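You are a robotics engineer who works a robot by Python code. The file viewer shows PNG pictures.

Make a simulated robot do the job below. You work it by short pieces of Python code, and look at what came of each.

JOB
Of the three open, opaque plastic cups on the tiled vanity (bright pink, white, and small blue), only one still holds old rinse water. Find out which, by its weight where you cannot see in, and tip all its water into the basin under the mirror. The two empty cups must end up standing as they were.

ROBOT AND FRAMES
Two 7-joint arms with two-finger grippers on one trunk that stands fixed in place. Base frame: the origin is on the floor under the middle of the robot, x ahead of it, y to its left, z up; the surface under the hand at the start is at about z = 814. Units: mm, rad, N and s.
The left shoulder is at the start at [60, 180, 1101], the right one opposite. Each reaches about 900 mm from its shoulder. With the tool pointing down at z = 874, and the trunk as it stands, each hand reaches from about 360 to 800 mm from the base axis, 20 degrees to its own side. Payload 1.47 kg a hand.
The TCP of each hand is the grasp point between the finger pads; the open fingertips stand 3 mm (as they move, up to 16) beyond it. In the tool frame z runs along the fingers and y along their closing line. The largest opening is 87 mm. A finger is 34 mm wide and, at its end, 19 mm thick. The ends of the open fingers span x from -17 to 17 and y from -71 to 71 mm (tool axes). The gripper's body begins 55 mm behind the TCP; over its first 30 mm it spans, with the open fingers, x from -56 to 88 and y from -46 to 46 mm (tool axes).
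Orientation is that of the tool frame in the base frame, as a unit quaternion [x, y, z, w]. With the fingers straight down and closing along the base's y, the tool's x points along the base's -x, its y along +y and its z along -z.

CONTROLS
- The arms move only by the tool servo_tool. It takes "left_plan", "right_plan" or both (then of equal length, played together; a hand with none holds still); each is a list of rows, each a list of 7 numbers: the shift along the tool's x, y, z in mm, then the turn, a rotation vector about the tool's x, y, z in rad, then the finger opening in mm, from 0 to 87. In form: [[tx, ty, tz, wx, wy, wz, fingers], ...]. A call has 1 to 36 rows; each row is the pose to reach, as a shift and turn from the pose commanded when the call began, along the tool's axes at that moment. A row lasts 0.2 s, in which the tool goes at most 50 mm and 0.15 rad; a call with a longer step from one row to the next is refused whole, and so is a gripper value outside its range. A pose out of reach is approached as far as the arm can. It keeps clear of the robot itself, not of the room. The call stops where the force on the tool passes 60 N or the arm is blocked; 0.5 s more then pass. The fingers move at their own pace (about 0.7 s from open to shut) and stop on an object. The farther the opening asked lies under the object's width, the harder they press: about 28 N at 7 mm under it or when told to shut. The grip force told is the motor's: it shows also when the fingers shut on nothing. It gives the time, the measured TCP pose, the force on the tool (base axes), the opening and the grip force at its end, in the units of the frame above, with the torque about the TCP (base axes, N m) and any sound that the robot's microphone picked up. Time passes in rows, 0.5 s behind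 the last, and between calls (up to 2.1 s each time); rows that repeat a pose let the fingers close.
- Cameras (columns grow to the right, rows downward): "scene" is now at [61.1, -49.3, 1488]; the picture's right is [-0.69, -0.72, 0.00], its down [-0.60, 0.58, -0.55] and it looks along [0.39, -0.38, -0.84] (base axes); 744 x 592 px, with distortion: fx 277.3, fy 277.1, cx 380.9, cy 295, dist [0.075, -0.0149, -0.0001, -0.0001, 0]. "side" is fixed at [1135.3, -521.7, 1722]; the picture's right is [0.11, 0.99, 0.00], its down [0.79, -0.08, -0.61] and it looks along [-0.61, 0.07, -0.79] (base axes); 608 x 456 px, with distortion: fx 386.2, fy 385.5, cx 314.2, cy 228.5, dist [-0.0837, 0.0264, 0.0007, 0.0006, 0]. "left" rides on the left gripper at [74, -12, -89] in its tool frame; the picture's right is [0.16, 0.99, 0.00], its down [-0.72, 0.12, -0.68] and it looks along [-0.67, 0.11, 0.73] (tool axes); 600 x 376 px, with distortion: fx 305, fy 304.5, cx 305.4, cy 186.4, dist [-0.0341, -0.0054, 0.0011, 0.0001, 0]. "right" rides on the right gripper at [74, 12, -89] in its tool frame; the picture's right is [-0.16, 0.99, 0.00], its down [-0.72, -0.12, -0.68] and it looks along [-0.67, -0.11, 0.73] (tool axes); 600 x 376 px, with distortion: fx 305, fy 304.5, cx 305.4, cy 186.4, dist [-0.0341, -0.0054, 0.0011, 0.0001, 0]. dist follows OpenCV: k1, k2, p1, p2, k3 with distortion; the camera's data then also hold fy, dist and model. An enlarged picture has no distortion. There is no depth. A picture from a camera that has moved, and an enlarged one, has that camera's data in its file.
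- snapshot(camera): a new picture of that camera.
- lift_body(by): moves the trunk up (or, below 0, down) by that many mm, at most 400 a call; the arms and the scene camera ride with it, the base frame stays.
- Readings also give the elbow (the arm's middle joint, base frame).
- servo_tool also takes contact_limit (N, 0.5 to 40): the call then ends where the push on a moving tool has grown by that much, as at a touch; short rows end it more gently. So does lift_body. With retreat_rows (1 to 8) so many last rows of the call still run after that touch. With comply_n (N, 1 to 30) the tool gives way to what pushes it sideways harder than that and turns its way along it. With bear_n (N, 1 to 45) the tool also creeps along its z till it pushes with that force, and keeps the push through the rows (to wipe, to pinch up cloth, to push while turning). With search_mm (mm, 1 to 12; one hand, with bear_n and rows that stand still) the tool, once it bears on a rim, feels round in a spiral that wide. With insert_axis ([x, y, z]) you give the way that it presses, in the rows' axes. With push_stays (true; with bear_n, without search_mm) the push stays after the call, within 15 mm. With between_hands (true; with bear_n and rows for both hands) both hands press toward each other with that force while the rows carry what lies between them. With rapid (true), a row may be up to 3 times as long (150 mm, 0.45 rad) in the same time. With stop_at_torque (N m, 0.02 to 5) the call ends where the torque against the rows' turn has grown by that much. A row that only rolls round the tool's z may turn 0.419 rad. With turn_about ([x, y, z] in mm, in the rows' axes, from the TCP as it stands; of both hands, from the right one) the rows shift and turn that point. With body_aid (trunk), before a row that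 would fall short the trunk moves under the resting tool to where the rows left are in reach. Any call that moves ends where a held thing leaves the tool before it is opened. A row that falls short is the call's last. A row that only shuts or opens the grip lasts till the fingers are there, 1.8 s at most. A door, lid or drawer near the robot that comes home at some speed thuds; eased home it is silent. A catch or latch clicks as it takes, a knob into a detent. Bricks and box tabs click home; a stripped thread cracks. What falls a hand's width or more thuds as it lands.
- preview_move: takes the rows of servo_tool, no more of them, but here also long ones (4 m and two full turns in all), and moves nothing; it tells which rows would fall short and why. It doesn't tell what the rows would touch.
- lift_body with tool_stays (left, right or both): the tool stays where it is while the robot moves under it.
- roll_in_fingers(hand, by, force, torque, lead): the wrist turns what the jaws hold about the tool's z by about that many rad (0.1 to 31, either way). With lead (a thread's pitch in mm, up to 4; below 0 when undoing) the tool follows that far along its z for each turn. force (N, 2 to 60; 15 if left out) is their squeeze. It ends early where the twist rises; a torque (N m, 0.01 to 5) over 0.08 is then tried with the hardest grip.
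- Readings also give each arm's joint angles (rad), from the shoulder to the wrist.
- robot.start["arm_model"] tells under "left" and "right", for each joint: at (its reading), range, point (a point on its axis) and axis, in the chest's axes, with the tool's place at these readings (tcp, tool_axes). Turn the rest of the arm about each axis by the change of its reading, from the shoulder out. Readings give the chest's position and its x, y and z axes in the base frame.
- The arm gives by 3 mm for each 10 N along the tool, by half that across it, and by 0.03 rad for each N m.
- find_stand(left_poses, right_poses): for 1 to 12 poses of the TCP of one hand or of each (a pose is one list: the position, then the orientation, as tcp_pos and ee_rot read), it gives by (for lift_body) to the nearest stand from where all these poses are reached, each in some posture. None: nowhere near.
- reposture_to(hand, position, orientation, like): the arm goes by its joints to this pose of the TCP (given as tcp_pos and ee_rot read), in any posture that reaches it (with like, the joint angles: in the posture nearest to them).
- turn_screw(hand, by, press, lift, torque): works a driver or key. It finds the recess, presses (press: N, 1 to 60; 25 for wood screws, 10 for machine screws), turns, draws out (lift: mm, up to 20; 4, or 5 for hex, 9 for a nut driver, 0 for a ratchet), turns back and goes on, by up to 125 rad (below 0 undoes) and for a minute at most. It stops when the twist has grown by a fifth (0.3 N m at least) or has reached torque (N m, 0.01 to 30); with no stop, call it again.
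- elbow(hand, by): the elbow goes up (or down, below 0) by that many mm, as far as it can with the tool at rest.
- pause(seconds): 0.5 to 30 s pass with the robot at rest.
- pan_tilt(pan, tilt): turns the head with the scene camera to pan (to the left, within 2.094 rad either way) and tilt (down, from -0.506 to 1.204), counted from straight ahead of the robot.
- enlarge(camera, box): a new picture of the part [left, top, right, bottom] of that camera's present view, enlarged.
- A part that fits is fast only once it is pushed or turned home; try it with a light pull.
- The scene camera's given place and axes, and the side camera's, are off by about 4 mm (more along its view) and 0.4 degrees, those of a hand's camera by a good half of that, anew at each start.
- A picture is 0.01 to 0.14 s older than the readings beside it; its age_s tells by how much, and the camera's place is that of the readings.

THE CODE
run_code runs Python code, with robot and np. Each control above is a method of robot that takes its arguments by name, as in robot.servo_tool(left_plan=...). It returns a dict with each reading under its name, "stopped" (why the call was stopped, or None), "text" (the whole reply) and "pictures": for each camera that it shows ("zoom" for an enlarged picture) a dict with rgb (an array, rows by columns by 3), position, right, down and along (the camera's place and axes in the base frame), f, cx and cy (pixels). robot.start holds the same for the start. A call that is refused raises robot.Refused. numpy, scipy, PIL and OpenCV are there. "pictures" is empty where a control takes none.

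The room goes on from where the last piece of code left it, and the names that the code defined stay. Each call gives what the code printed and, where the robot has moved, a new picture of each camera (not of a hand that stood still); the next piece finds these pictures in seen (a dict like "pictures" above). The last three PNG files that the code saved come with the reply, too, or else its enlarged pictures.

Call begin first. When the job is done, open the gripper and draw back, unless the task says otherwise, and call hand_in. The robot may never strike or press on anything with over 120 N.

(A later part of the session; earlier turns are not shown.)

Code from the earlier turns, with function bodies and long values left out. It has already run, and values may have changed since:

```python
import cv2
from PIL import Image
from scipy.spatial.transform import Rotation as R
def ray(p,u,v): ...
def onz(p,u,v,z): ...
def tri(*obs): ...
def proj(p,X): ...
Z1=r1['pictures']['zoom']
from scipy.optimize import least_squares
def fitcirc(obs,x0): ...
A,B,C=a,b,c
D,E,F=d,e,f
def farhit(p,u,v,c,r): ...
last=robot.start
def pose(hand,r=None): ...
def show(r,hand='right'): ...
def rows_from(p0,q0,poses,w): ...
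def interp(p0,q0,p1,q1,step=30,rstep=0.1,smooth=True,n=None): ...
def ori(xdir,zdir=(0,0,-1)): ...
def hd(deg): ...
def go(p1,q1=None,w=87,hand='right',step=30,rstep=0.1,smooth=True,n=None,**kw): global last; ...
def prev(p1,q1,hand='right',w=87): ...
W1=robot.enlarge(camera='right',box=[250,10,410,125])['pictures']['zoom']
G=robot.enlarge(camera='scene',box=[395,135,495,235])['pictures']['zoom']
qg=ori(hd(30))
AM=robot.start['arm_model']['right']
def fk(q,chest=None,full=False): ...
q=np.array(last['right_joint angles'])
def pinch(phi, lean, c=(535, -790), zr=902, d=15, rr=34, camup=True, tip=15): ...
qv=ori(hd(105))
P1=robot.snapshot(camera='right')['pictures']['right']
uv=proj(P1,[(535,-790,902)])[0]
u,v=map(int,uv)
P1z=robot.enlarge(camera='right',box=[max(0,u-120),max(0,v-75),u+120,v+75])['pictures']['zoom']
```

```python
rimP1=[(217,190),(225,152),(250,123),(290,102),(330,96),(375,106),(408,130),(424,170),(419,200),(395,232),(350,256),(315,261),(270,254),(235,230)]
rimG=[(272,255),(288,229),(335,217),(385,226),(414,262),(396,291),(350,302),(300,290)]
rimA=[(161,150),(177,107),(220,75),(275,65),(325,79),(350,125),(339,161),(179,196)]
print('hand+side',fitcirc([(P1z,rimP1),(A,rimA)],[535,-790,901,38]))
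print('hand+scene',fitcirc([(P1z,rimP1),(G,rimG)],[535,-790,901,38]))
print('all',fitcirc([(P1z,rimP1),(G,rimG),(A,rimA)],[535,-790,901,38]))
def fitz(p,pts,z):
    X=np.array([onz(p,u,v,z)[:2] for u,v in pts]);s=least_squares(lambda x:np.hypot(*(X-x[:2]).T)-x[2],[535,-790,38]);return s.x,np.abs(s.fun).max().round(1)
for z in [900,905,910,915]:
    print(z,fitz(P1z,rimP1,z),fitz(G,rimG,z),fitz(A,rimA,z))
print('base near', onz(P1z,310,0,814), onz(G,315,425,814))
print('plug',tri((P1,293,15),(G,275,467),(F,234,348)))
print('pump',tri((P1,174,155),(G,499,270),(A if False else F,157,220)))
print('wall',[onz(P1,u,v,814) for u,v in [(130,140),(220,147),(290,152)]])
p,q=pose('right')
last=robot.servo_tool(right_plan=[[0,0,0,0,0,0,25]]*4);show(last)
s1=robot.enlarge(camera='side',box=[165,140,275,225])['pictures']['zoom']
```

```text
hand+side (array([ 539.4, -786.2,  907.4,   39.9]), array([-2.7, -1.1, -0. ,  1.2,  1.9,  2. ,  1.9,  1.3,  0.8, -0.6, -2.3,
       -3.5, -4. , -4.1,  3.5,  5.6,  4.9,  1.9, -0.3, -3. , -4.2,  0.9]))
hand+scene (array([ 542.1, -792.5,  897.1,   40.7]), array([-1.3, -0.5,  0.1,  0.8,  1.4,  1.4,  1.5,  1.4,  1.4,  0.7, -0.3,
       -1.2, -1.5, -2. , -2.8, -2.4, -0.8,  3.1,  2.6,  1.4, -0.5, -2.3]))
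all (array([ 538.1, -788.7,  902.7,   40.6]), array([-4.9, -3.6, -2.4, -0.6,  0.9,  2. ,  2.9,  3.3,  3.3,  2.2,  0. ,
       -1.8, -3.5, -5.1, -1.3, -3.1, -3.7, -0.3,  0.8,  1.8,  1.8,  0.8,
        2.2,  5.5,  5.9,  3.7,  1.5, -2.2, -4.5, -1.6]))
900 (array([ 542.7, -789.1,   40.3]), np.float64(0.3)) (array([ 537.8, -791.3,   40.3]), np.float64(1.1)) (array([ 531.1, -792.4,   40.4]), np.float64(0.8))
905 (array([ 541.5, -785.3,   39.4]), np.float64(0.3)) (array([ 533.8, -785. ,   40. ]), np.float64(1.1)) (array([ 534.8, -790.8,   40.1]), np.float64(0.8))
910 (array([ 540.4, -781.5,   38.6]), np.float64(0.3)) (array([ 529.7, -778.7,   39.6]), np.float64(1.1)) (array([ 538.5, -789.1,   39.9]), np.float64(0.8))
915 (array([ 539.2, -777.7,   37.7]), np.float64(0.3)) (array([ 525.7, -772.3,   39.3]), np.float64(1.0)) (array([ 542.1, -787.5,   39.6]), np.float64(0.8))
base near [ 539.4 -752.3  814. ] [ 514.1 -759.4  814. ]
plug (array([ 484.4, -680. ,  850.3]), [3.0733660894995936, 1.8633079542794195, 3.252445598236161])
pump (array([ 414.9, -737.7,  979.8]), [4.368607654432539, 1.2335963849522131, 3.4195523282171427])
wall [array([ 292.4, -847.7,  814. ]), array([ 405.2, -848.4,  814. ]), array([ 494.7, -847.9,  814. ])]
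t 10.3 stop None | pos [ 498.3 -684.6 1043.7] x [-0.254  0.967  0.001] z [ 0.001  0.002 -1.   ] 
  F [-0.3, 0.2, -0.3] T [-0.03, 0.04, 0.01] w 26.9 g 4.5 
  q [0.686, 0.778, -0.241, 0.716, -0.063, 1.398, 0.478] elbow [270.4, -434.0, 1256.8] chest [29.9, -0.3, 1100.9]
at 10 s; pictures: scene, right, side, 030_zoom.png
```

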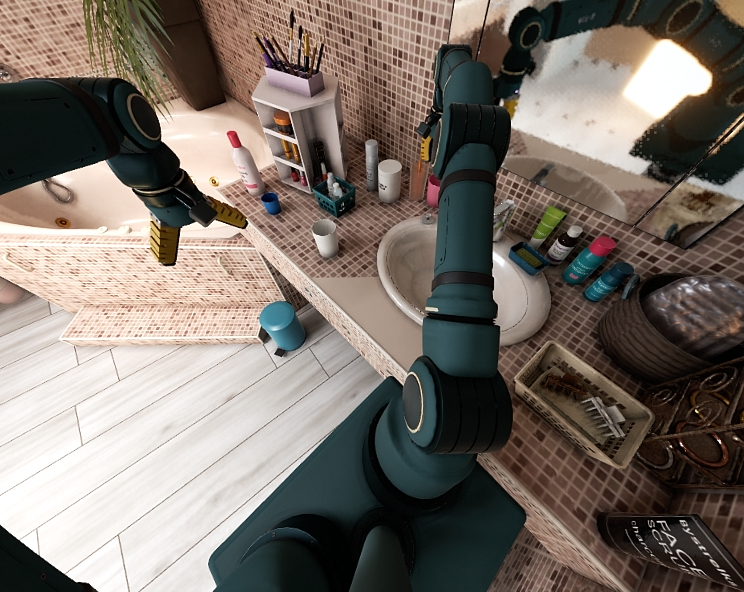

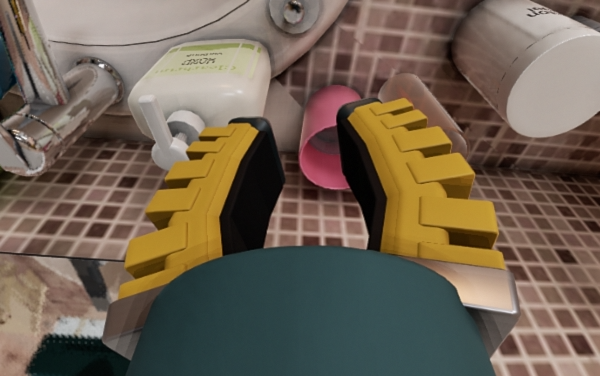

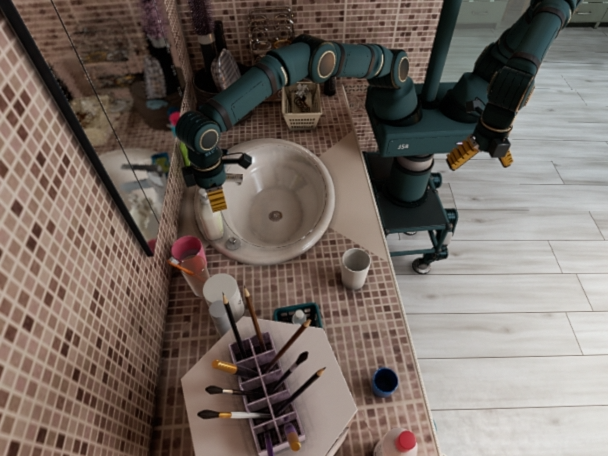

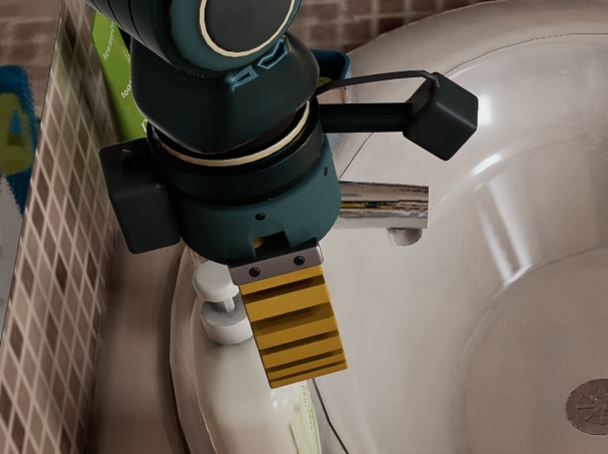

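```python
for z in [900,920,940]:
    print(z,[onz(P1,u,v,z) for u,v in [(270,70),(266,100),(258,130),(240,138)]],[onz(G,u,v,z) for u,v in [(378,345),(400,320),(425,311)]],[onz(Z1,u,v,z) for u,v in [(228,90),(285,85)]])
CUP=np.array([541.5,-788]);ZR=902
Pg,Qg=pinch(168,33,c=CUP,zr=ZR,d=17,rr=35,camup=False)
w=Pg-Qg.apply([0,0,192.4]);print(Pg,w,np.linalg.norm(w-[60,-180,1101]))
for nm,t in dict(tipfar=(-17,0,15),tipnear=(17,0,15),outer_tip=(0,-34,15),outer_base=(0,-46,-55),outer_base_near=(17,-46,-55),outer_mid_near=(17,-42,-20),back=(-56,0,-55),back2=(-56,0,-110),cam=(88,12,-75),cam2=(88,-5,-75)).items(): print(nm,Pg+Qg.apply(t))
prev(Pg+[0,0,75],Qg,w=28)
prev(Pg,Qg,w=28)
```

```text
900 [array([ 472.7, -707.4,  900. ]), array([ 470., -733.,  900.]), array([ 463.3, -762.9,  900. ]), array([ 446.9, -772.9,  900. ])] [array([ 474.9, -744.4,  900. ]), array([ 480.1, -770.2,  900. ]), array([ 475.4, -786.5,  900. ])] [array([ 469.2, -747.8,  900. ]), array([ 469. , -699.9,  900. ])]
920 [array([ 474.1, -699.2,  920. ]), array([ 471.7, -722.7,  920. ]), array([ 465.5, -749.9,  920. ]), array([ 450.6, -759.1,  920. ])] [array([ 460.8, -720.7,  920. ]), array([ 465.9, -745.7,  920. ]), array([ 461.3, -761.4,  920. ])] [array([ 485.4, -742.3,  920. ]), array([ 485.2, -695.6,  920. ])]
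940 [array([ 475.6, -691.1,  940. ]), array([ 473.3, -712.3,  940. ]), array([ 467.8, -737. ,  940. ]), array([ 454.2, -745.4,  940. ])] [array([ 446.7, -697.1,  940. ]), array([ 451.6, -721.2,  940. ]), array([ 447.2, -736.4,  940. ])] [array([ 501.6, -736.8,  940. ]), array([ 501.4, -691.2,  940. ])]
[ 507.2 -781.1  897.6] [ 529.  -678.6 1058.9] 685.7727547729379
tipfar [ 502.5 -803.   894.3]
tipnear [ 508.5 -775.1  875.7]
outer_tip [ 472.2 -782.   885. ]
outer_base [ 468.4 -742.2  943.7]
outer_base_near [ 471.4 -728.3  934.4]
outer_mid_near [ 471.3 -747.7  905.1]
back [ 503.7 -797.7  974.2]
back2 [ 509.9 -768.4 1020.3]
cam [ 542.8 -671.4  912.6]
cam2 [ 526.1 -667.9  912.6]
every row is in reach
every row is in reach
at 10 s; pictures: scene, side
```

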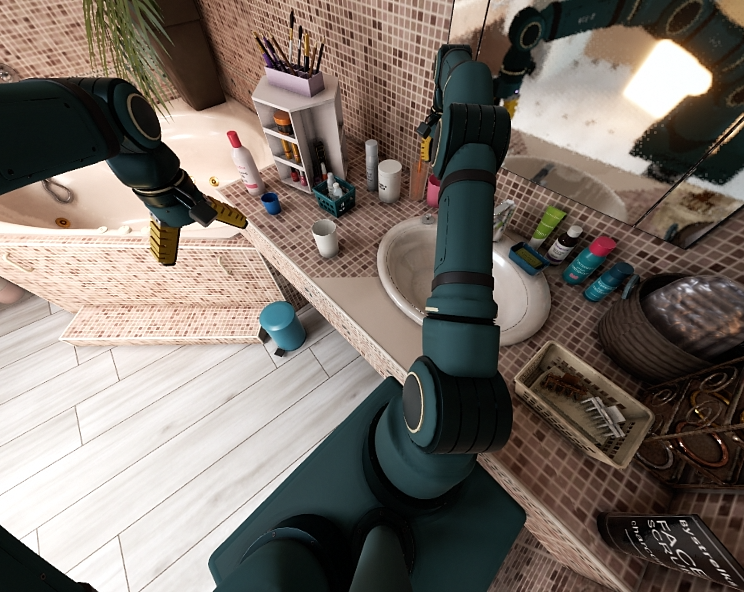

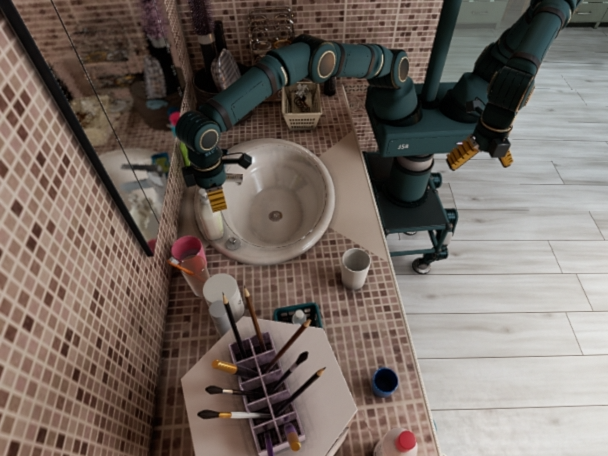

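```python
S=seen['right'] if 'right' in seen else robot.snapshot(camera='right')['pictures']['right']
p,q=pose('right')
def ontoolx(S,u,v,xv):
    o,d=ray(S,u,v);o=q.inv().apply(o-p);d=q.inv().apply(d);return o+d*(xv-o[0])/d[0]
for uv in [(338,112),(383,198),(378,248),(268,122),(221,215),(222,252),(412,100),(497,205),(505,270),(200,130),(126,238),(120,290)]: print(uv,ontoolx(S,*uv,17))
gl=[(457,200),(463,172),(490,140),(540,116),(590,110),(470,228),(495,244),(520,248)]
for z in [922,928,934]:
    X=np.array([onz(P1z,u,v,z)[:2] for u,v in gl]);s=least_squares(lambda x:np.hypot(*(X-x[:2]).T)-x[2],[610,-760,30]);print(z,s.x,np.linalg.norm(s.x[:2]-CUP)-s.x[2]-40)
print('water edge', [farhit(P1z,u,v,CUP,35.5) for u,v in [(310,174),(270,165),(350,165)]])
def front(phi,al,depth=26,rb=31):
    n=hd(phi);a=np.radians(al);up=n*np.sin(a)+np.array([0,0,np.cos(a)])
    Bp=np.array([*CUP,814.])+n*rb
    return Bp+up*(88-depth+16),ori(hd(phi-90),-up)
for al in [10,11,12,13]:
    Pg,Qg=front(113,al);w=Pg-Qg.apply([0,0,192.4]);print(al,Pg,w,np.linalg.norm(w-[60,-180,1101]))
    prev(Pg,Qg,w=28);prev(Pg-Qg.apply([0,0,45]),Qg,w=28)
```

```text
(338, 112) [17.  13.6  7.2]
(383, 198) [ 17.   21.1 -37.1]
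(378, 248) [ 17.   17.3 -51.4]
(268, 122) [ 17.  -11.8   7.1]
(221, 215) [ 17.  -20.4 -36.7]
(222, 252) [ 17.  -17.7 -48.5]
(412, 100) [17.  39.7  8.5]
(497, 205) [ 17.   45.4 -43.2]
(505, 270) [ 17.   39.8 -59.2]
(200, 130) [ 17.  -38.2   8.5]
(126, 238) [ 17.  -45.6 -41.2]
(120, 290) [ 17.  -40.1 -56.4]
922 [ 617.  -763.8   30.6] 8.68374807629003
928 [ 613.4 -759.5   29.7] 7.594867665709373
934 [ 609.7 -755.2   28.8] 6.8744724716551175
water edge [array([ 548.8, -822.7,  846.5]), array([ 529.7, -821.5,  843.6]), array([ 565.9, -813.8,  849.3])]
10 [ 524.1 -747.   890.8] [ 511.  -716.2 1080.3] 701.0154394725306
every row is in reach
every row is in reach
11 [ 523.6 -745.8  890.6] [ 509.2 -712.  1079.4] 696.6088942543566
every row is in reach
every row is in reach
12 [ 523.1 -744.5  890.3] [ 507.4 -707.7 1078.5] 692.2240947833947
every row is in reach
every row is in reach
13 [ 522.5 -743.3  890. ] [ 505.6 -703.5 1077.5] 687.8628052963843
every row is in reach
every row is in reach
at 10 s; pictures: scene, side
```

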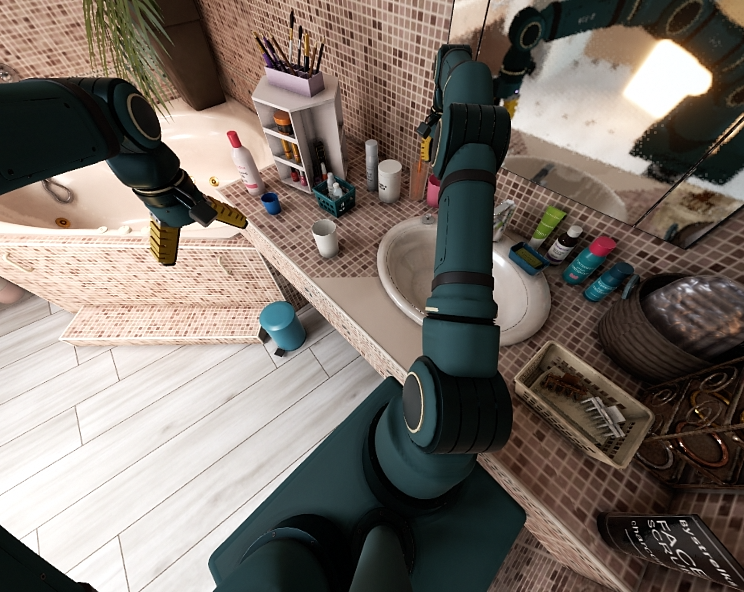

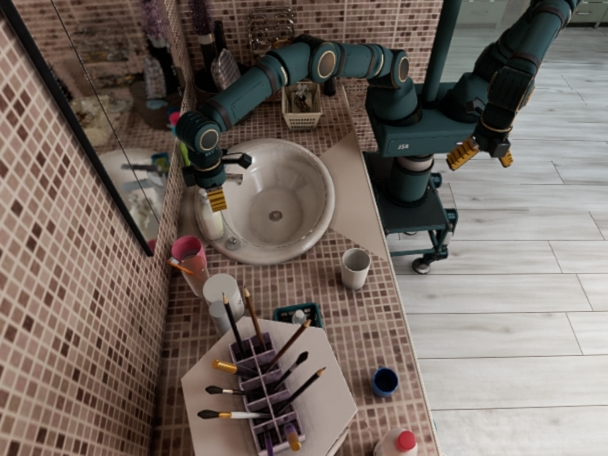

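```python
Pg,Qg=front(113,11)
r=go((505,-700,1040),Qg,w=8)
s1=robot.enlarge(camera='side',box=[165,150,265,225])['pictures']['zoom']
s2=robot.enlarge(camera='right',box=[150,70,450,260])['pictures']['zoom']
```

```text
t 15.1 stop None | pos [ 503.7 -699.6 1040.4] x [ 0.92   0.391 -0.006] z [ 0.069 -0.177 -0.982] 
  F [0.3, -0.2, -0.7] T [-0.01, 0.0, -0.02] w 10.2 g 5.5 
  q [0.543, 0.728, -0.496, 0.892, 0.045, 1.126, 1.864] elbow [280.4, -408.6, 1283.2] chest [29.5, 0.0, 1099.4]
at 15 s; pictures: scene, right, side, 045_zoom.png, 046_zoom.png
```

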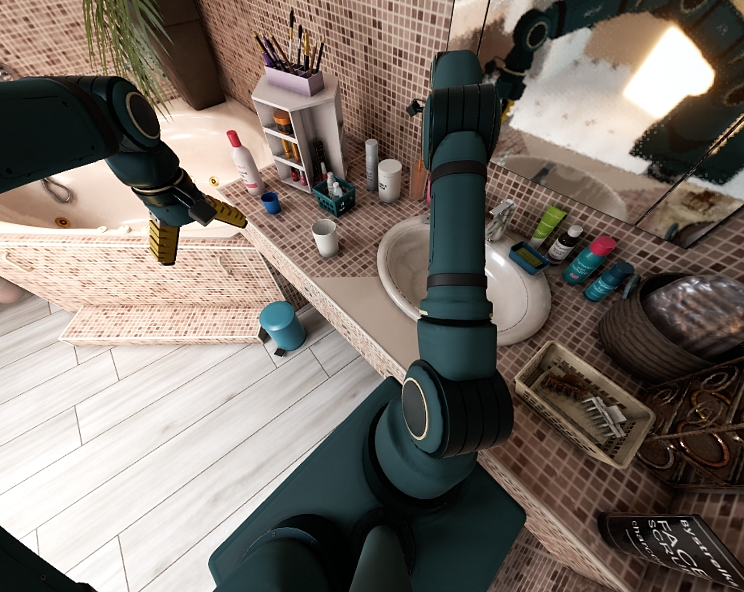

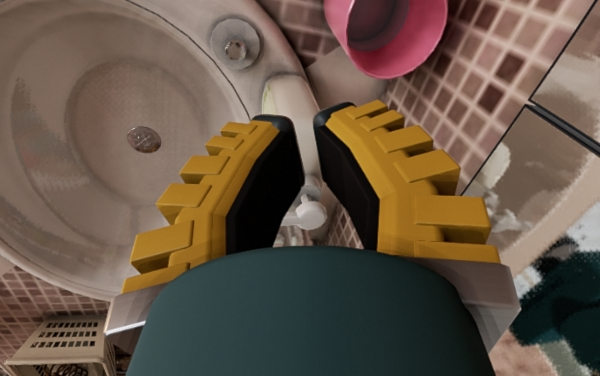

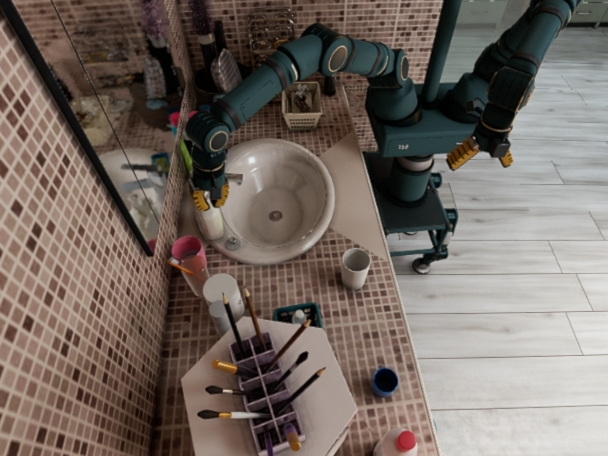

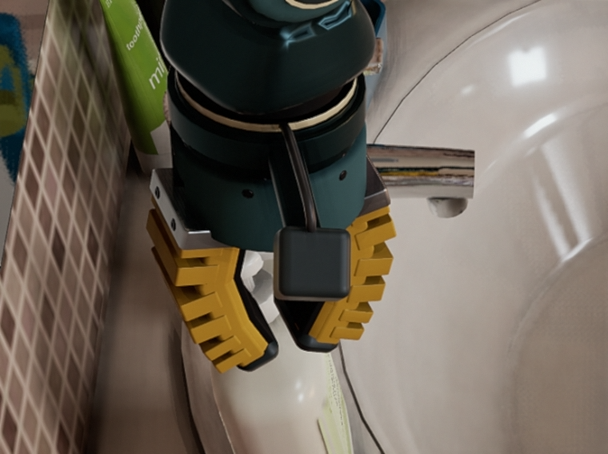

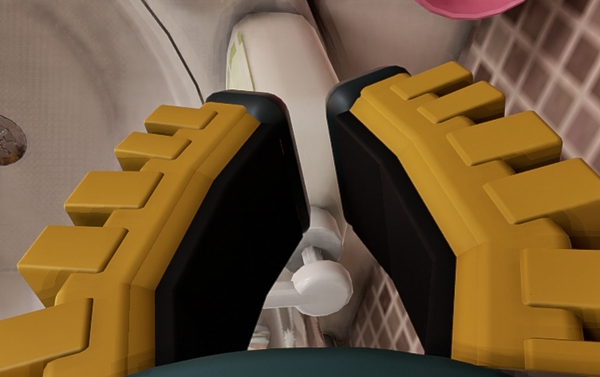

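```python
p,q=pose('right')
for nm,pts,xv in [('L near',[(285,105),(275,120),(262,123),(215,180),(158,290),(155,355)],17),('L far',[(308,228),(303,236),(265,298),(250,345)],-17),('R near',[(328,100),(335,118),(352,112),(398,158),(455,260),(452,355)],17),('R far',[(343,218),(352,232),(400,290),(425,350)],-17)]:
    print(nm,[ontoolx(s2,u,v,xv)[1:] for u,v in pts])
im=Image.fromarray(np.clip((s2['rgb']/255.)**0.5*255,0,255).astype('uint8')).resize((1200,754));im.save('pads.png')
H2=seen['right']
Hz=robot.enlarge(camera='right',box=[305,0,465,100])['pictures']['zoom']
Image.fromarray(Hz['rgb']).save('hz.png')
```

```text
L near [array([-0. ,  5.5]), array([-1.6,  0.9]), array([-3.9,  0.5]), array([-10.6, -14.3]), array([-15.6, -36.7]), array([-13.9, -47.1])]
L far [array([-1.4,  9.5]), array([-2.5,  7.1]), array([-10.1,  -9.9]), array([-12.3, -21.2])]
R near [array([7.8, 5.1]), array([ 8.9, -1.1]), array([11.9,  0. ]), array([ 18.2, -14.7]), array([ 22.8, -37.1]), array([ 20.1, -51. ])]
R far [array([ 6.6, 11.5]), array([8.3, 6.5]), array([ 16.8, -11.5]), array([ 19.7, -26. ])]
at 15 s; pictures: pads.png, hz.png
```

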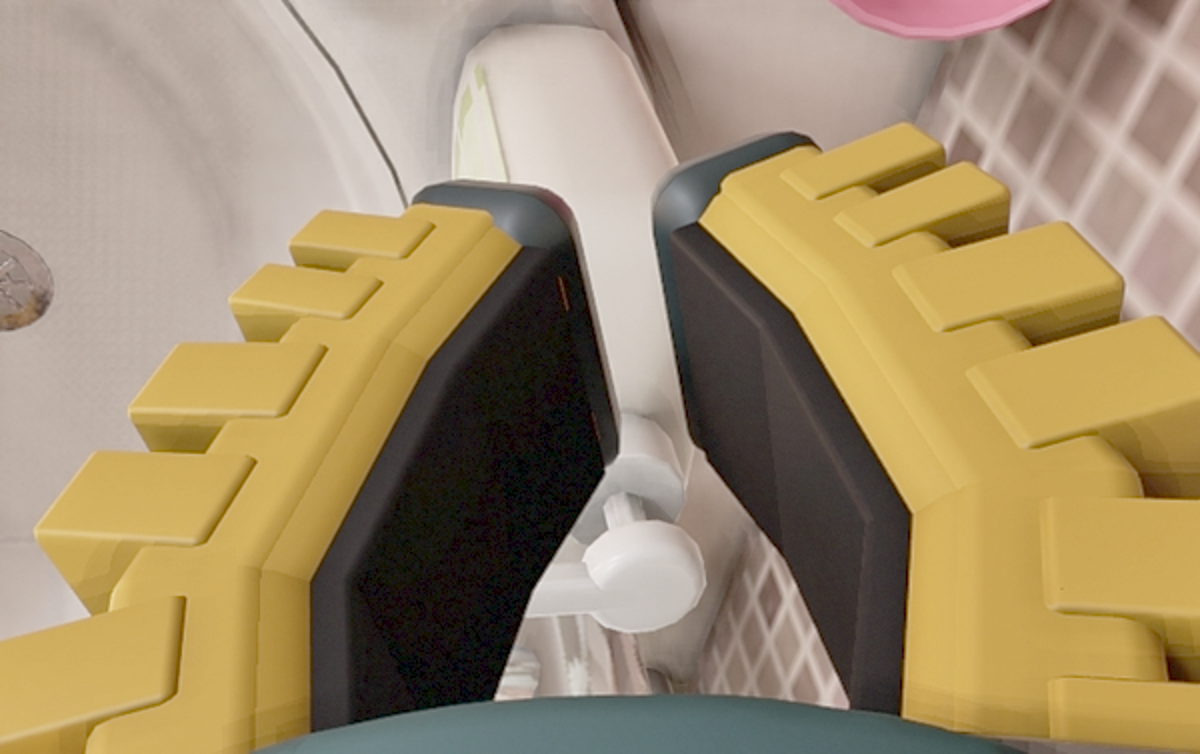

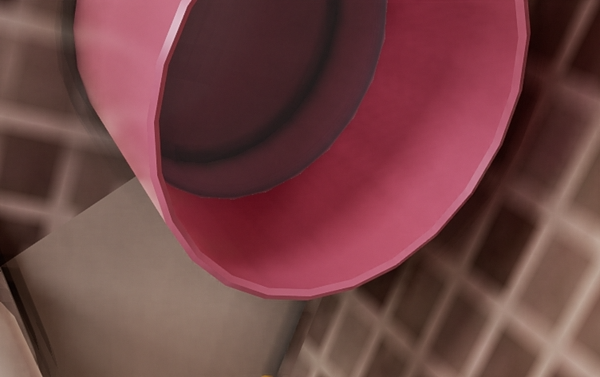

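```python
rimH=[(183,0),(162,60),(154,120),(158,190),(185,250),(225,283),(265,298),(320,299),(380,276),(440,232),(495,160),(520,100),(529,40)]
print(fitcirc([(P1z,rimP1),(Hz,rimH)],[541,-788,902,40]))
for z in [898,902,906]: print(z,fitz(P1z,rimP1,z),fitz(Hz,rimH,z))
def front2(phi,al,c,zc=874,rc=35.3):
    n=hd(phi);a=np.radians(al);up=n*np.sin(a)+np.array([0,0,np.cos(a)])
    return np.array([*c,zc])+n*rc+up*6,ori(hd(phi-90),-up)
Pg,Qg=front2(96,24,CUP);w=Pg-Qg.apply([0,0,192.4]);print(Pg,w,np.linalg.norm(w-[60,-180,1101]))
for nm,t in dict(box1=(-56,-17,-55),box2=(-56,17,-55),outer_base=(-17,-46,-55),outer_tip=(-17,-45,10),cam=(88,25,-72),cam2=(88,-2,-72)).items(): print(nm,Pg+Qg.apply(t))
prev(Pg+[0,0,90],Qg,w=35)
prev(Pg,Qg,w=35)
```

```text
(array([ 541.1, -789.8,  901.5,   40.5]), array([-1.9, -0.8, -0. ,  0.8,  1.4,  1.4,  1.3,  1. ,  0.8, -0.1, -1.4,
       -2.3, -2.6, -2.9, -2. , -2.2, -2.1, -0.8,  0.6,  1.1,  1.7,  2.4,
        2. ,  1.9,  1.5,  0.9, -0.1]))
898 (array([ 543.1, -790.6,   40.6]), np.float64(0.3)) (array([ 538.6, -793.4,   40.7]), np.float64(0.7))
902 (array([ 542.2, -787.6,   39.9]), np.float64(0.3)) (array([ 539.1, -791.2,   40. ]), np.float64(0.7))
906 (array([ 541.3, -784.6,   39.2]), np.float64(0.3)) (array([ 539.6, -789.1,   39.3]), np.float64(0.6))
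[ 537.6 -750.5  879.5] [ 529.4 -672.6 1055.2] 681.9819072117414
box1 [ 477.9 -718.6  922.8]
box2 [ 481.1 -749.5  936.6]
outer_base [ 513.9 -688.2  911. ]
outer_tip [ 516.8 -715.4  852. ]
cam [ 624.4 -734.9  955.4]
cam2 [ 621.8 -710.3  944.4]
every row is in reach
every row is in reach
at 15 s; pictures: scene, side
```

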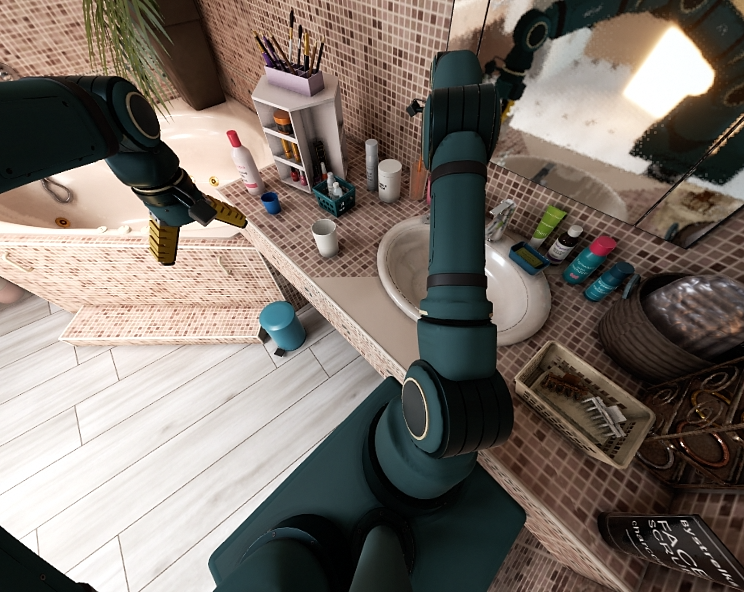

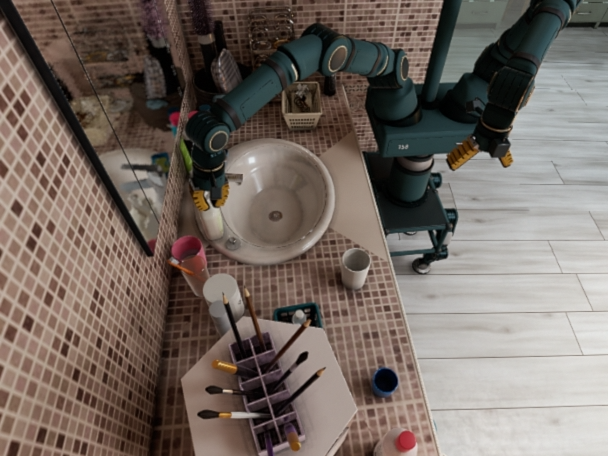

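```python
CUP=np.array([541.,-789.5])
Pg,Qg=front2(94,24,CUP)
r=go(Pg+[0,10,120],Qg,w=35)
r=go(Pg+[0,0,55],Qg,w=35,step=15)
r=go(Pg+[0,0,55],Qg,w=35,n=2)
last=robot.pause(seconds=3);show(last);F0=np.array(last['right_ft_force']);T0=np.array(last['right_wrist_torque'])
s1=robot.enlarge(camera='side',box=[150,190,280,300])['pictures']['zoom']
```

```text
t 16.9 stop None | pos [ 541.4 -742.2 1001. ] x [0.997 0.075 0.009] z [ 0.038 -0.404 -0.914] 
  F [0.2, -1.2, 1.1] T [0.0, 0.05, 0.0] w 36.0 g 4.3 
  q [0.517, 0.922, -0.646, 0.726, 0.019, 0.983, 2.272] elbow [317.5, -406.1, 1223.7] chest [29.5, -0.1, 1099.4]
t 18.5 stop None | pos [ 534.1 -750.6  932.3] x [0.998 0.068 0.002] z [ 0.029 -0.41  -0.912] 
  F [-0.1, 0.0, -0.2] T [0.04, 0.01, -0.03] w 36.0 g 4.3 
  q [0.565, 1.021, -0.639, 0.716, 0.037, 0.892, 2.292] elbow [322.3, -419.0, 1187.3] chest [29.5, -0.2, 1099.4]
t 19.2 stop None | pos [ 540.8 -753.2  936.2] x [ 0.998  0.067 -0.004] z [ 0.023 -0.404 -0.914] 
  F [-0.7, -0.7, 0.2] T [-0.03, 0.0, 0.02] w 36.0 g 4.4 
  q [0.579, 1.044, -0.635, 0.651, 0.04, 0.939, 2.29] elbow [324.5, -419.5, 1177.5] chest [29.5, 0.0, 1099.4]
t 22.2 stop None | pos [ 540.6 -753.3  936.1] x [ 0.998  0.067 -0.004] z [ 0.023 -0.404 -0.914] 
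  F [0.1, -0.8, 0.1] T [0.03, -0.01, 0.03] w 36.0 g 4.2 
  q [0.579, 1.044, -0.635, 0.653, 0.04, 0.939, 2.29] elbow [324.5, -419.5, 1177.5] chest [29.5, -0.1, 1099.4]
at 22 s; pictures: scene, right, side, 056_zoom.png
```

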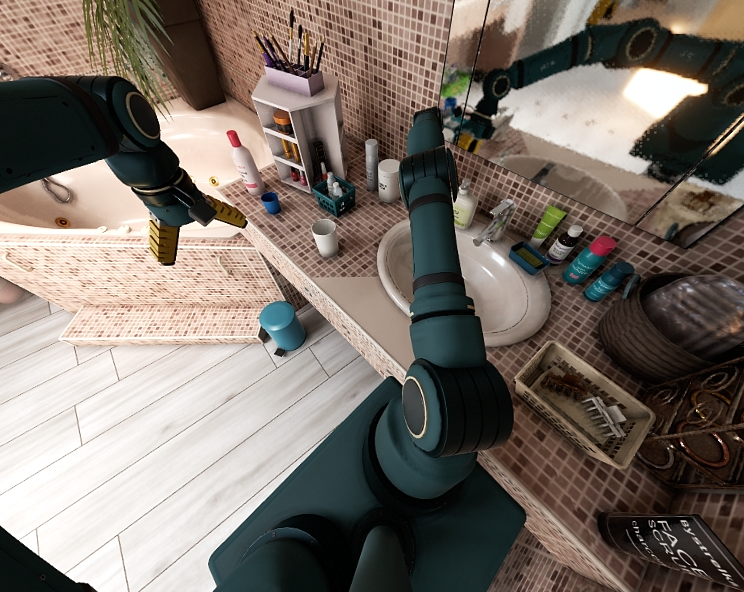

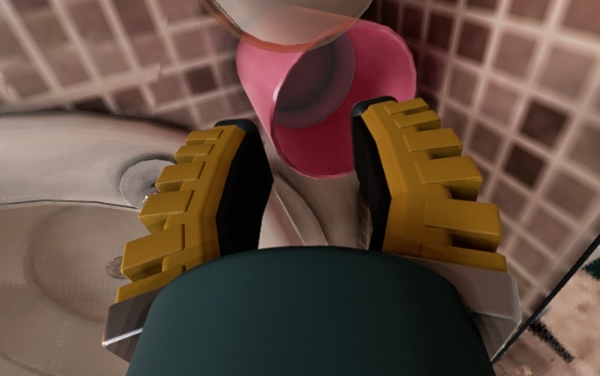

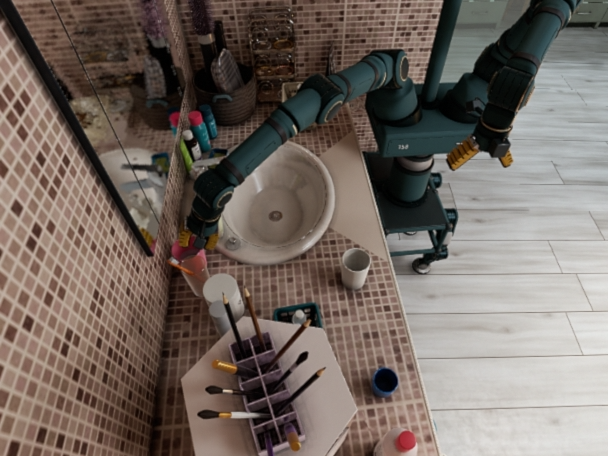

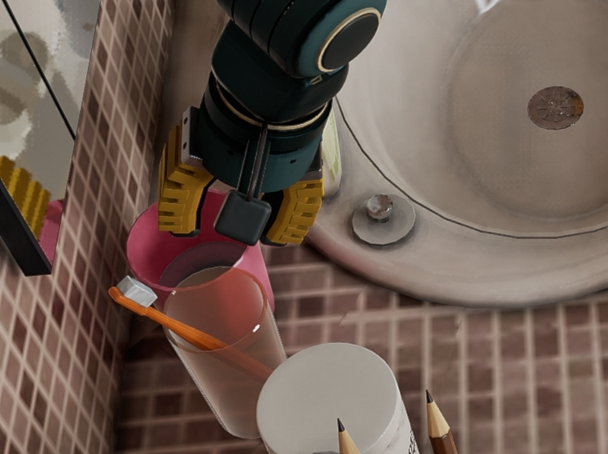

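```python
N1=robot.enlarge(camera='right',box=[190,0,490,188])['pictures']['zoom']
def circ(c,z,r,n=60): 
    t=np.linspace(0,2*np.pi,n);return np.stack([c[0]+r*np.cos(t),c[1]+r*np.sin(t),np.full(n,z)],1)
def overlay(p,sets,name,k=2):
    im=cv2.resize(np.ascontiguousarray(p['rgb']),None,fx=k,fy=k,interpolation=cv2.INTER_CUBIC)
    for X,col in sets:
        for u,v in proj(p,X): cv2.circle(im,(int((u+.5)*k),int((v+.5)*k)),2,col,-1)
    Image.fromarray(im).save(name)
p,q=pose('right')
overlay(N1,[(circ(CUP,902,40),(0,255,0)),(circ((613,-760),928,30),(0,255,255)),(np.array([p+q.apply([x,y,6]) for x in (-17,0,17) for y in (-18,0,18)]),(255,255,0))],'ov.png')
```

```text
at 22 s; pictures: ov.png
```

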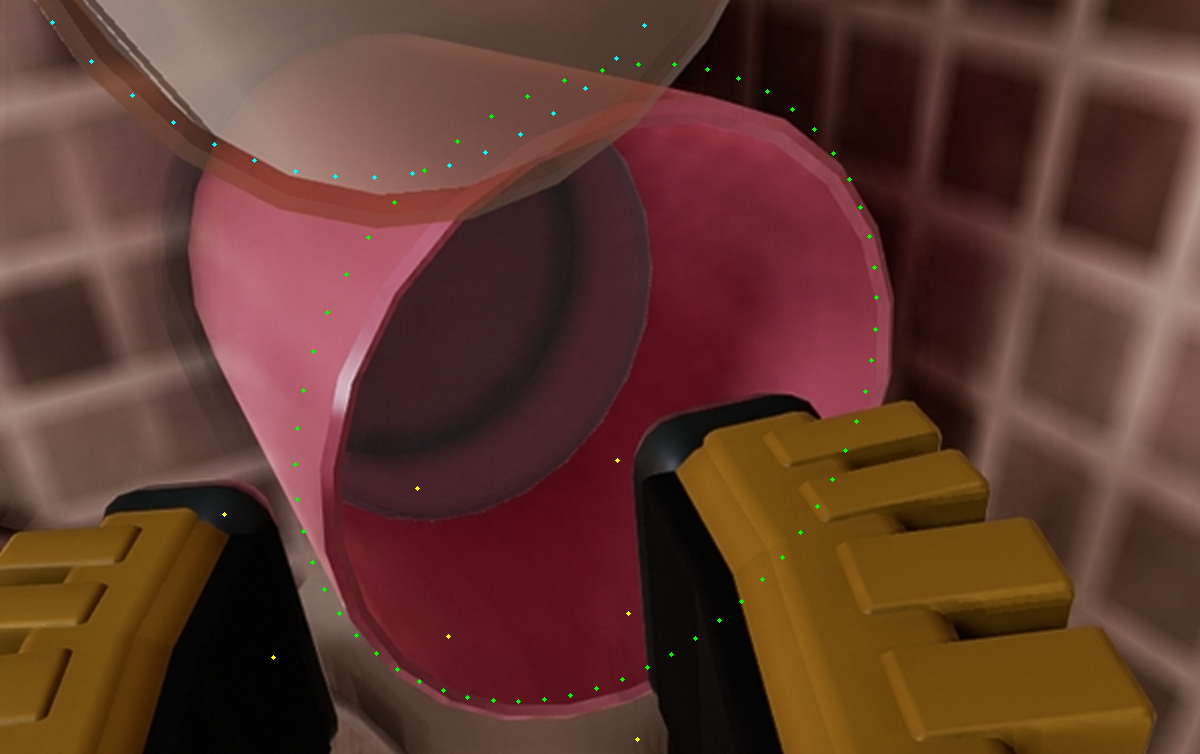

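```python
rimN=np.array([(660,92),(785,120),(845,170),(880,230),(894,300),(888,395),(655,692),(580,714),(510,718),(440,700),(385,668),(345,610),(323,545),(322,470),(345,378),(392,290),(445,222)])/2-0.5
for z in [896,899,902,905]: print(z,fitz(N1,rimN,z))
print(fitcirc([(P1z,rimP1),(Hz,rimH),(N1,rimN)],[541,-788,902,40]))
def ontoolz(S,u,v,zv):
    o,d=ray(S,u,v);o=q.inv().apply(o-p);d=q.inv().apply(d);return o+d*(zv-o[2])/d[2]
for zv in (5,8,11): print(zv,[ontoolz(N1,u/2,v/2,zv) for u,v in [(280,540),(335,710),(635,480),(648,680)]])
print(Pg)
```

```text
896 (array([ 533. , -796. ,   42.6]), np.float64(0.8))
899 (array([ 534.9, -794.3,   41.6]), np.float64(0.7))
902 (array([ 536.7, -792.6,   40.6]), np.float64(0.7))
905 (array([ 538.6, -790.9,   39.6]), np.float64(0.7))
(array([ 540.1, -788.5,  905.4,   39.4]), array([-1.7,  0.2,  1.5,  2.8,  3.6,  3.5,  3.2,  2.2,  1.4, -0.2, -2.2,
       -3.4, -3.7, -3.5, -0.4, -0.9, -1.4, -0.6,  0.2,  0.3,  0.6,  1.1,
        0.8,  0.9,  1. ,  0.9,  0.3, -0.3,  0.1,  0.8,  1.5,  1.8,  2.4,
        1.7,  0.5, -0.1, -0.7, -0.6, -1.3, -1.6, -2.1, -2.6, -3. , -2.8]))
5 [array([ 14.1, -13.4,   5. ]), array([ -7.2, -13. ,   5. ]), array([15.3, 19.5,  5. ]), array([-8.1, 19.5,  5. ])]
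8 [array([ 12.2, -14.2,   8. ]), array([ -9.7, -13.9,   8. ]), array([13.5, 19.7,  8. ]), array([-10.6,  19.7,   8. ])]
11 [array([ 10.4, -15. ,  11. ]), array([-12.2, -14.7,  11. ]), array([11.7, 19.9, 11. ]), array([-13.2,  20. ,  11. ])]
[ 538.4 -751.9  879.5]
at 22 s; pictures: none, as the robot has not moved
```

```python
def rel(d,w,rv=(0,0,0),**kw):
    p,q=pose('right');return go(p+np.array(d,float),R.from_rotvec(rv)*q,w=w,**kw)
r=rel((-2.5,2,-35),35,step=8,contact_limit=3)
s1=robot.enlarge(camera='side',box=[150,190,280,300])['pictures']['zoom']
```

```text
t 24.1 stop None | pos [ 537.5 -751.8  900.3] x [ 0.998  0.067 -0.004] z [ 0.023 -0.404 -0.914] 
  F [0.7, 0.0, -0.4] T [-0.01, 0.01, 0.0] w 36.0 g 3.9 
  q [0.588, 1.08, -0.634, 0.684, 0.045, 0.873, 2.302] elbow [327.4, -419.5, 1163.7] chest [29.5, -0.1, 1099.4]
at 24 s; pictures: scene, right, side, 060_zoom.png
```

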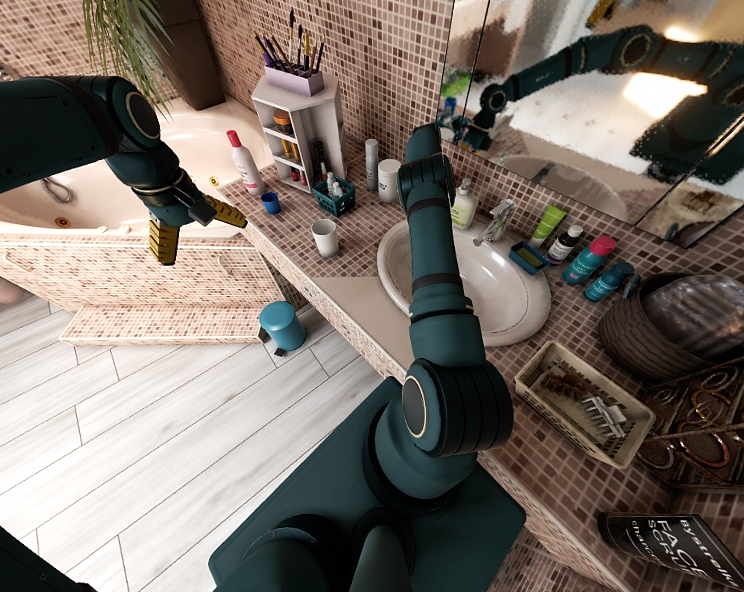

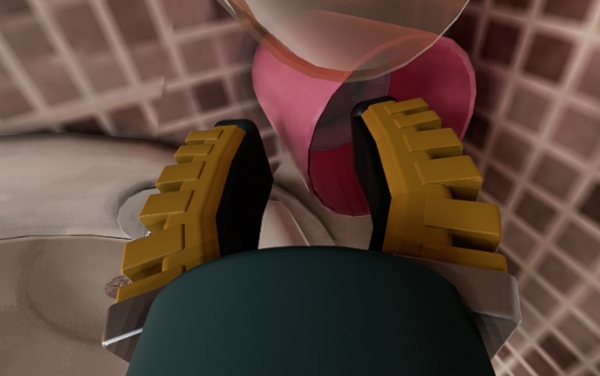

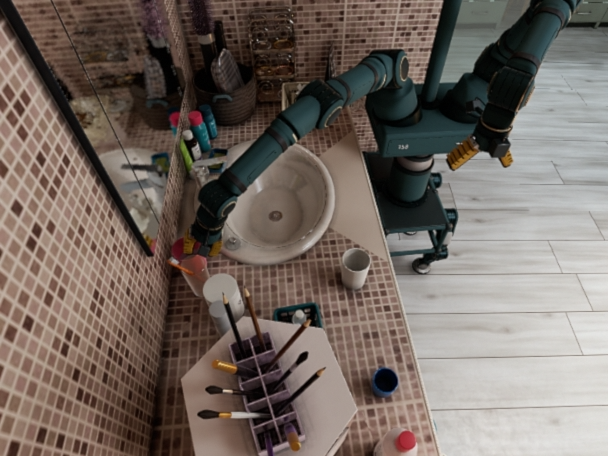

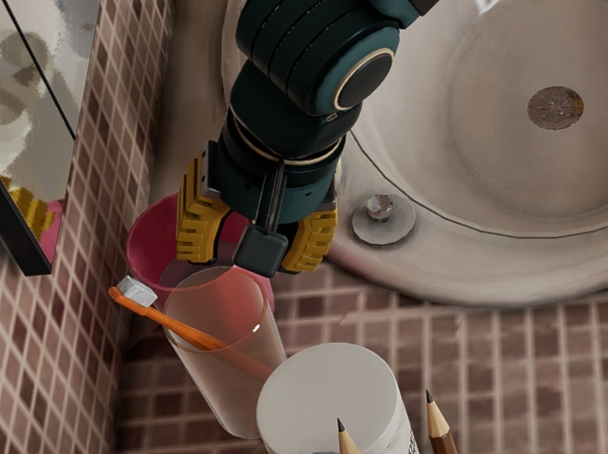

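```python
r=rel((0,0.5,-19),35,step=5,contact_limit=3)
s1=robot.enlarge(camera='side',box=[150,190,280,300])['pictures']['zoom']
s2=robot.enlarge(camera='scene',box=[400,150,500,235])['pictures']['zoom']
```

```text
t 25.7 stop None | pos [ 536.1 -751.3  881.3] x [ 0.998  0.067 -0.004] z [ 0.023 -0.404 -0.914] 
  F [0.2, -0.5, -0.1] T [-0.02, 0.0, 0.0] w 36.0 g 3.9 
  q [0.595, 1.107, -0.632, 0.689, 0.049, 0.841, 2.309] elbow [330.0, -423.5, 1155.8] chest [29.5, -0.1, 1099.4]
at 26 s; pictures: scene, right, side, 063_zoom.png, 064_zoom.png
```

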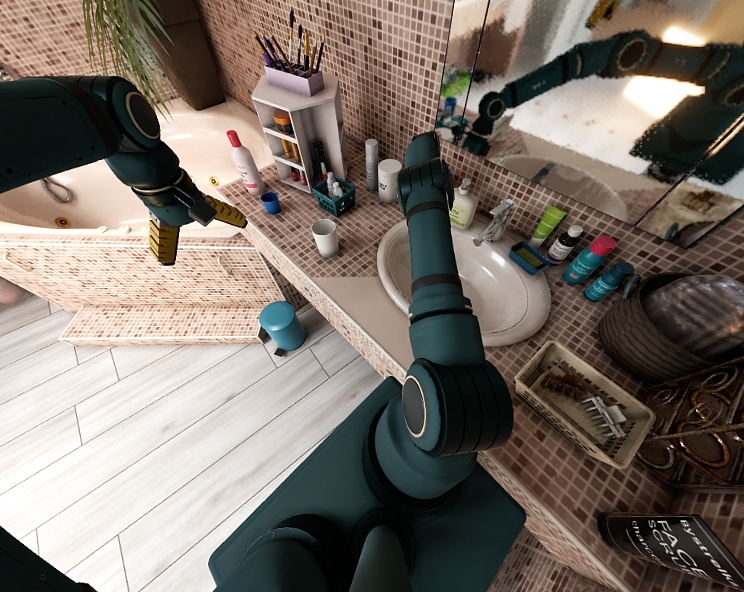

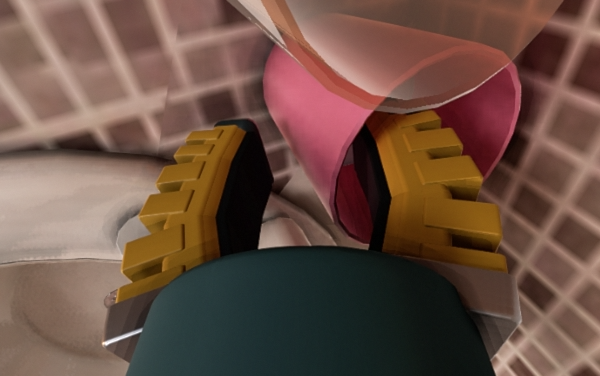

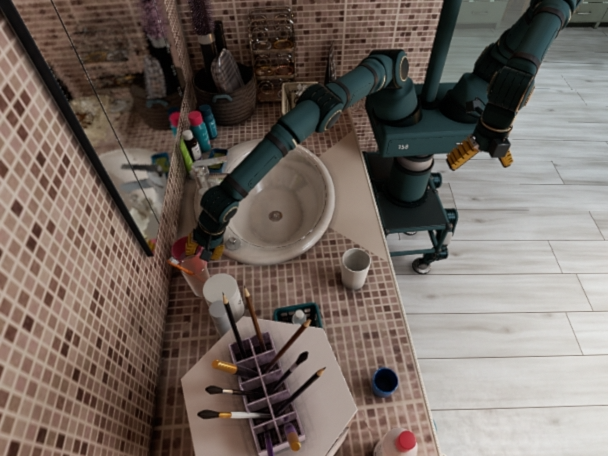

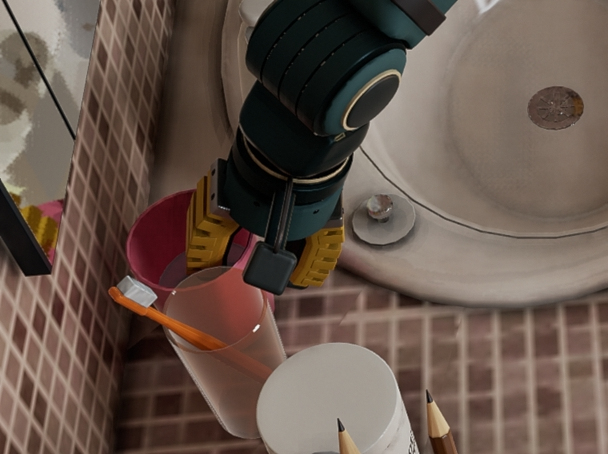

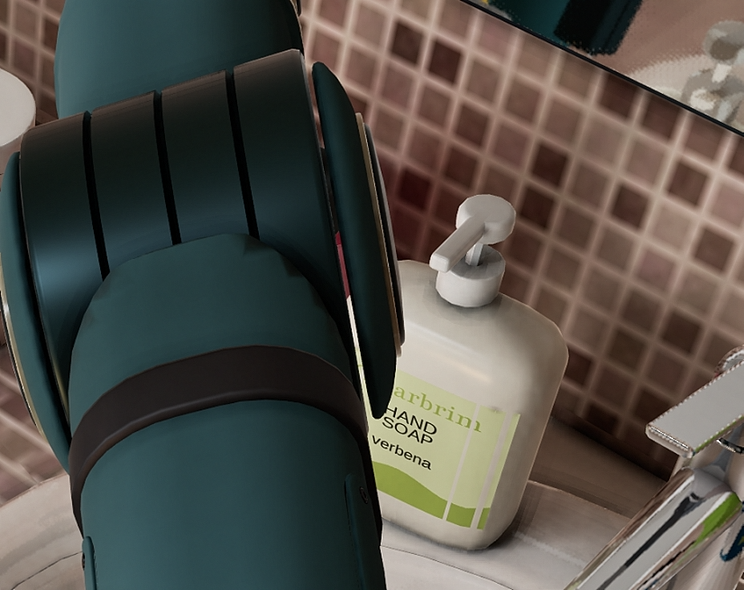

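```python
PRE=pose('right');PREside=s1;PREhand=seen['right']
last=robot.servo_tool(right_plan=[[0,0,0,0,0,0,w] for w in (30,25,20,16,12,8,4,0,0,0,0)]);show(last);print(last['text'])
s1=robot.enlarge(camera='side',box=[150,190,280,300])['pictures']['zoom']
```

```text
t 28.4 stop None | pos [ 536.1 -751.   881.6] x [ 0.998  0.066 -0.006] z [ 0.021 -0.403 -0.915] 
  F [0.9, 1.0, -0.3] T [0.07, -0.01, 0.02] w 0.0 g 25.5 
  q [0.595, 1.105, -0.63, 0.689, 0.049, 0.843, 2.307] elbow [330.0, -423.5, 1155.8] chest [29.5, 0.0, 1099.4]
time_s: 28.4
left_tcp_pos: [530.2, -78.8, 1127.6]
left_ee_rot: [0.0, 1.0, 0.0, 0.0]
left_ft_force: [0.2, 0.2, 0.4]
left_mean force: [-0.01, -0.07, -0.05]
left_wrist_torque: [0.02, 0.02, 0.0]
left_width: 87.1
left_gripper_force: 0.1
left_joint angles: [-0.614, 0.686, -0.03, 1.417, -0.286, 1.25, 0.709]
left_elbow: [272.0, 128.9, 1393.4]
right_tcp_pos: [536.1, -751.0, 881.6]
right_ee_rot: [0.978, 0.033, 0.004, 0.206]
right_ft_force: [0.9, 1.0, -0.3]
right_mean force: [-0.01, 0.08, 0.28]
right_wrist_torque: [0.07, -0.01, 0.02]
right_width: 0.0
right_gripper_force: 25.5
right_joint angles: [0.595, 1.105, -0.63, 0.689, 0.049, 0.843, 2.307]
right_elbow: [330.0, -423.5, 1155.8]
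right joints allow a turn about the tool's z of: [0.873, -5.585]
trunk travel left (down, up): [-100.0, 130.0]
chest position: [29.5, 0.0, 1099.4]
chest axes: [[1.0, 0.0, 0.0], [0.0, 1.0, -0.0001], [0.0, 0.0001, 1.0]]
head pan, tilt: [-0.768, 0.991]
at 28 s; pictures: scene, right, side, 067_zoom.png
```

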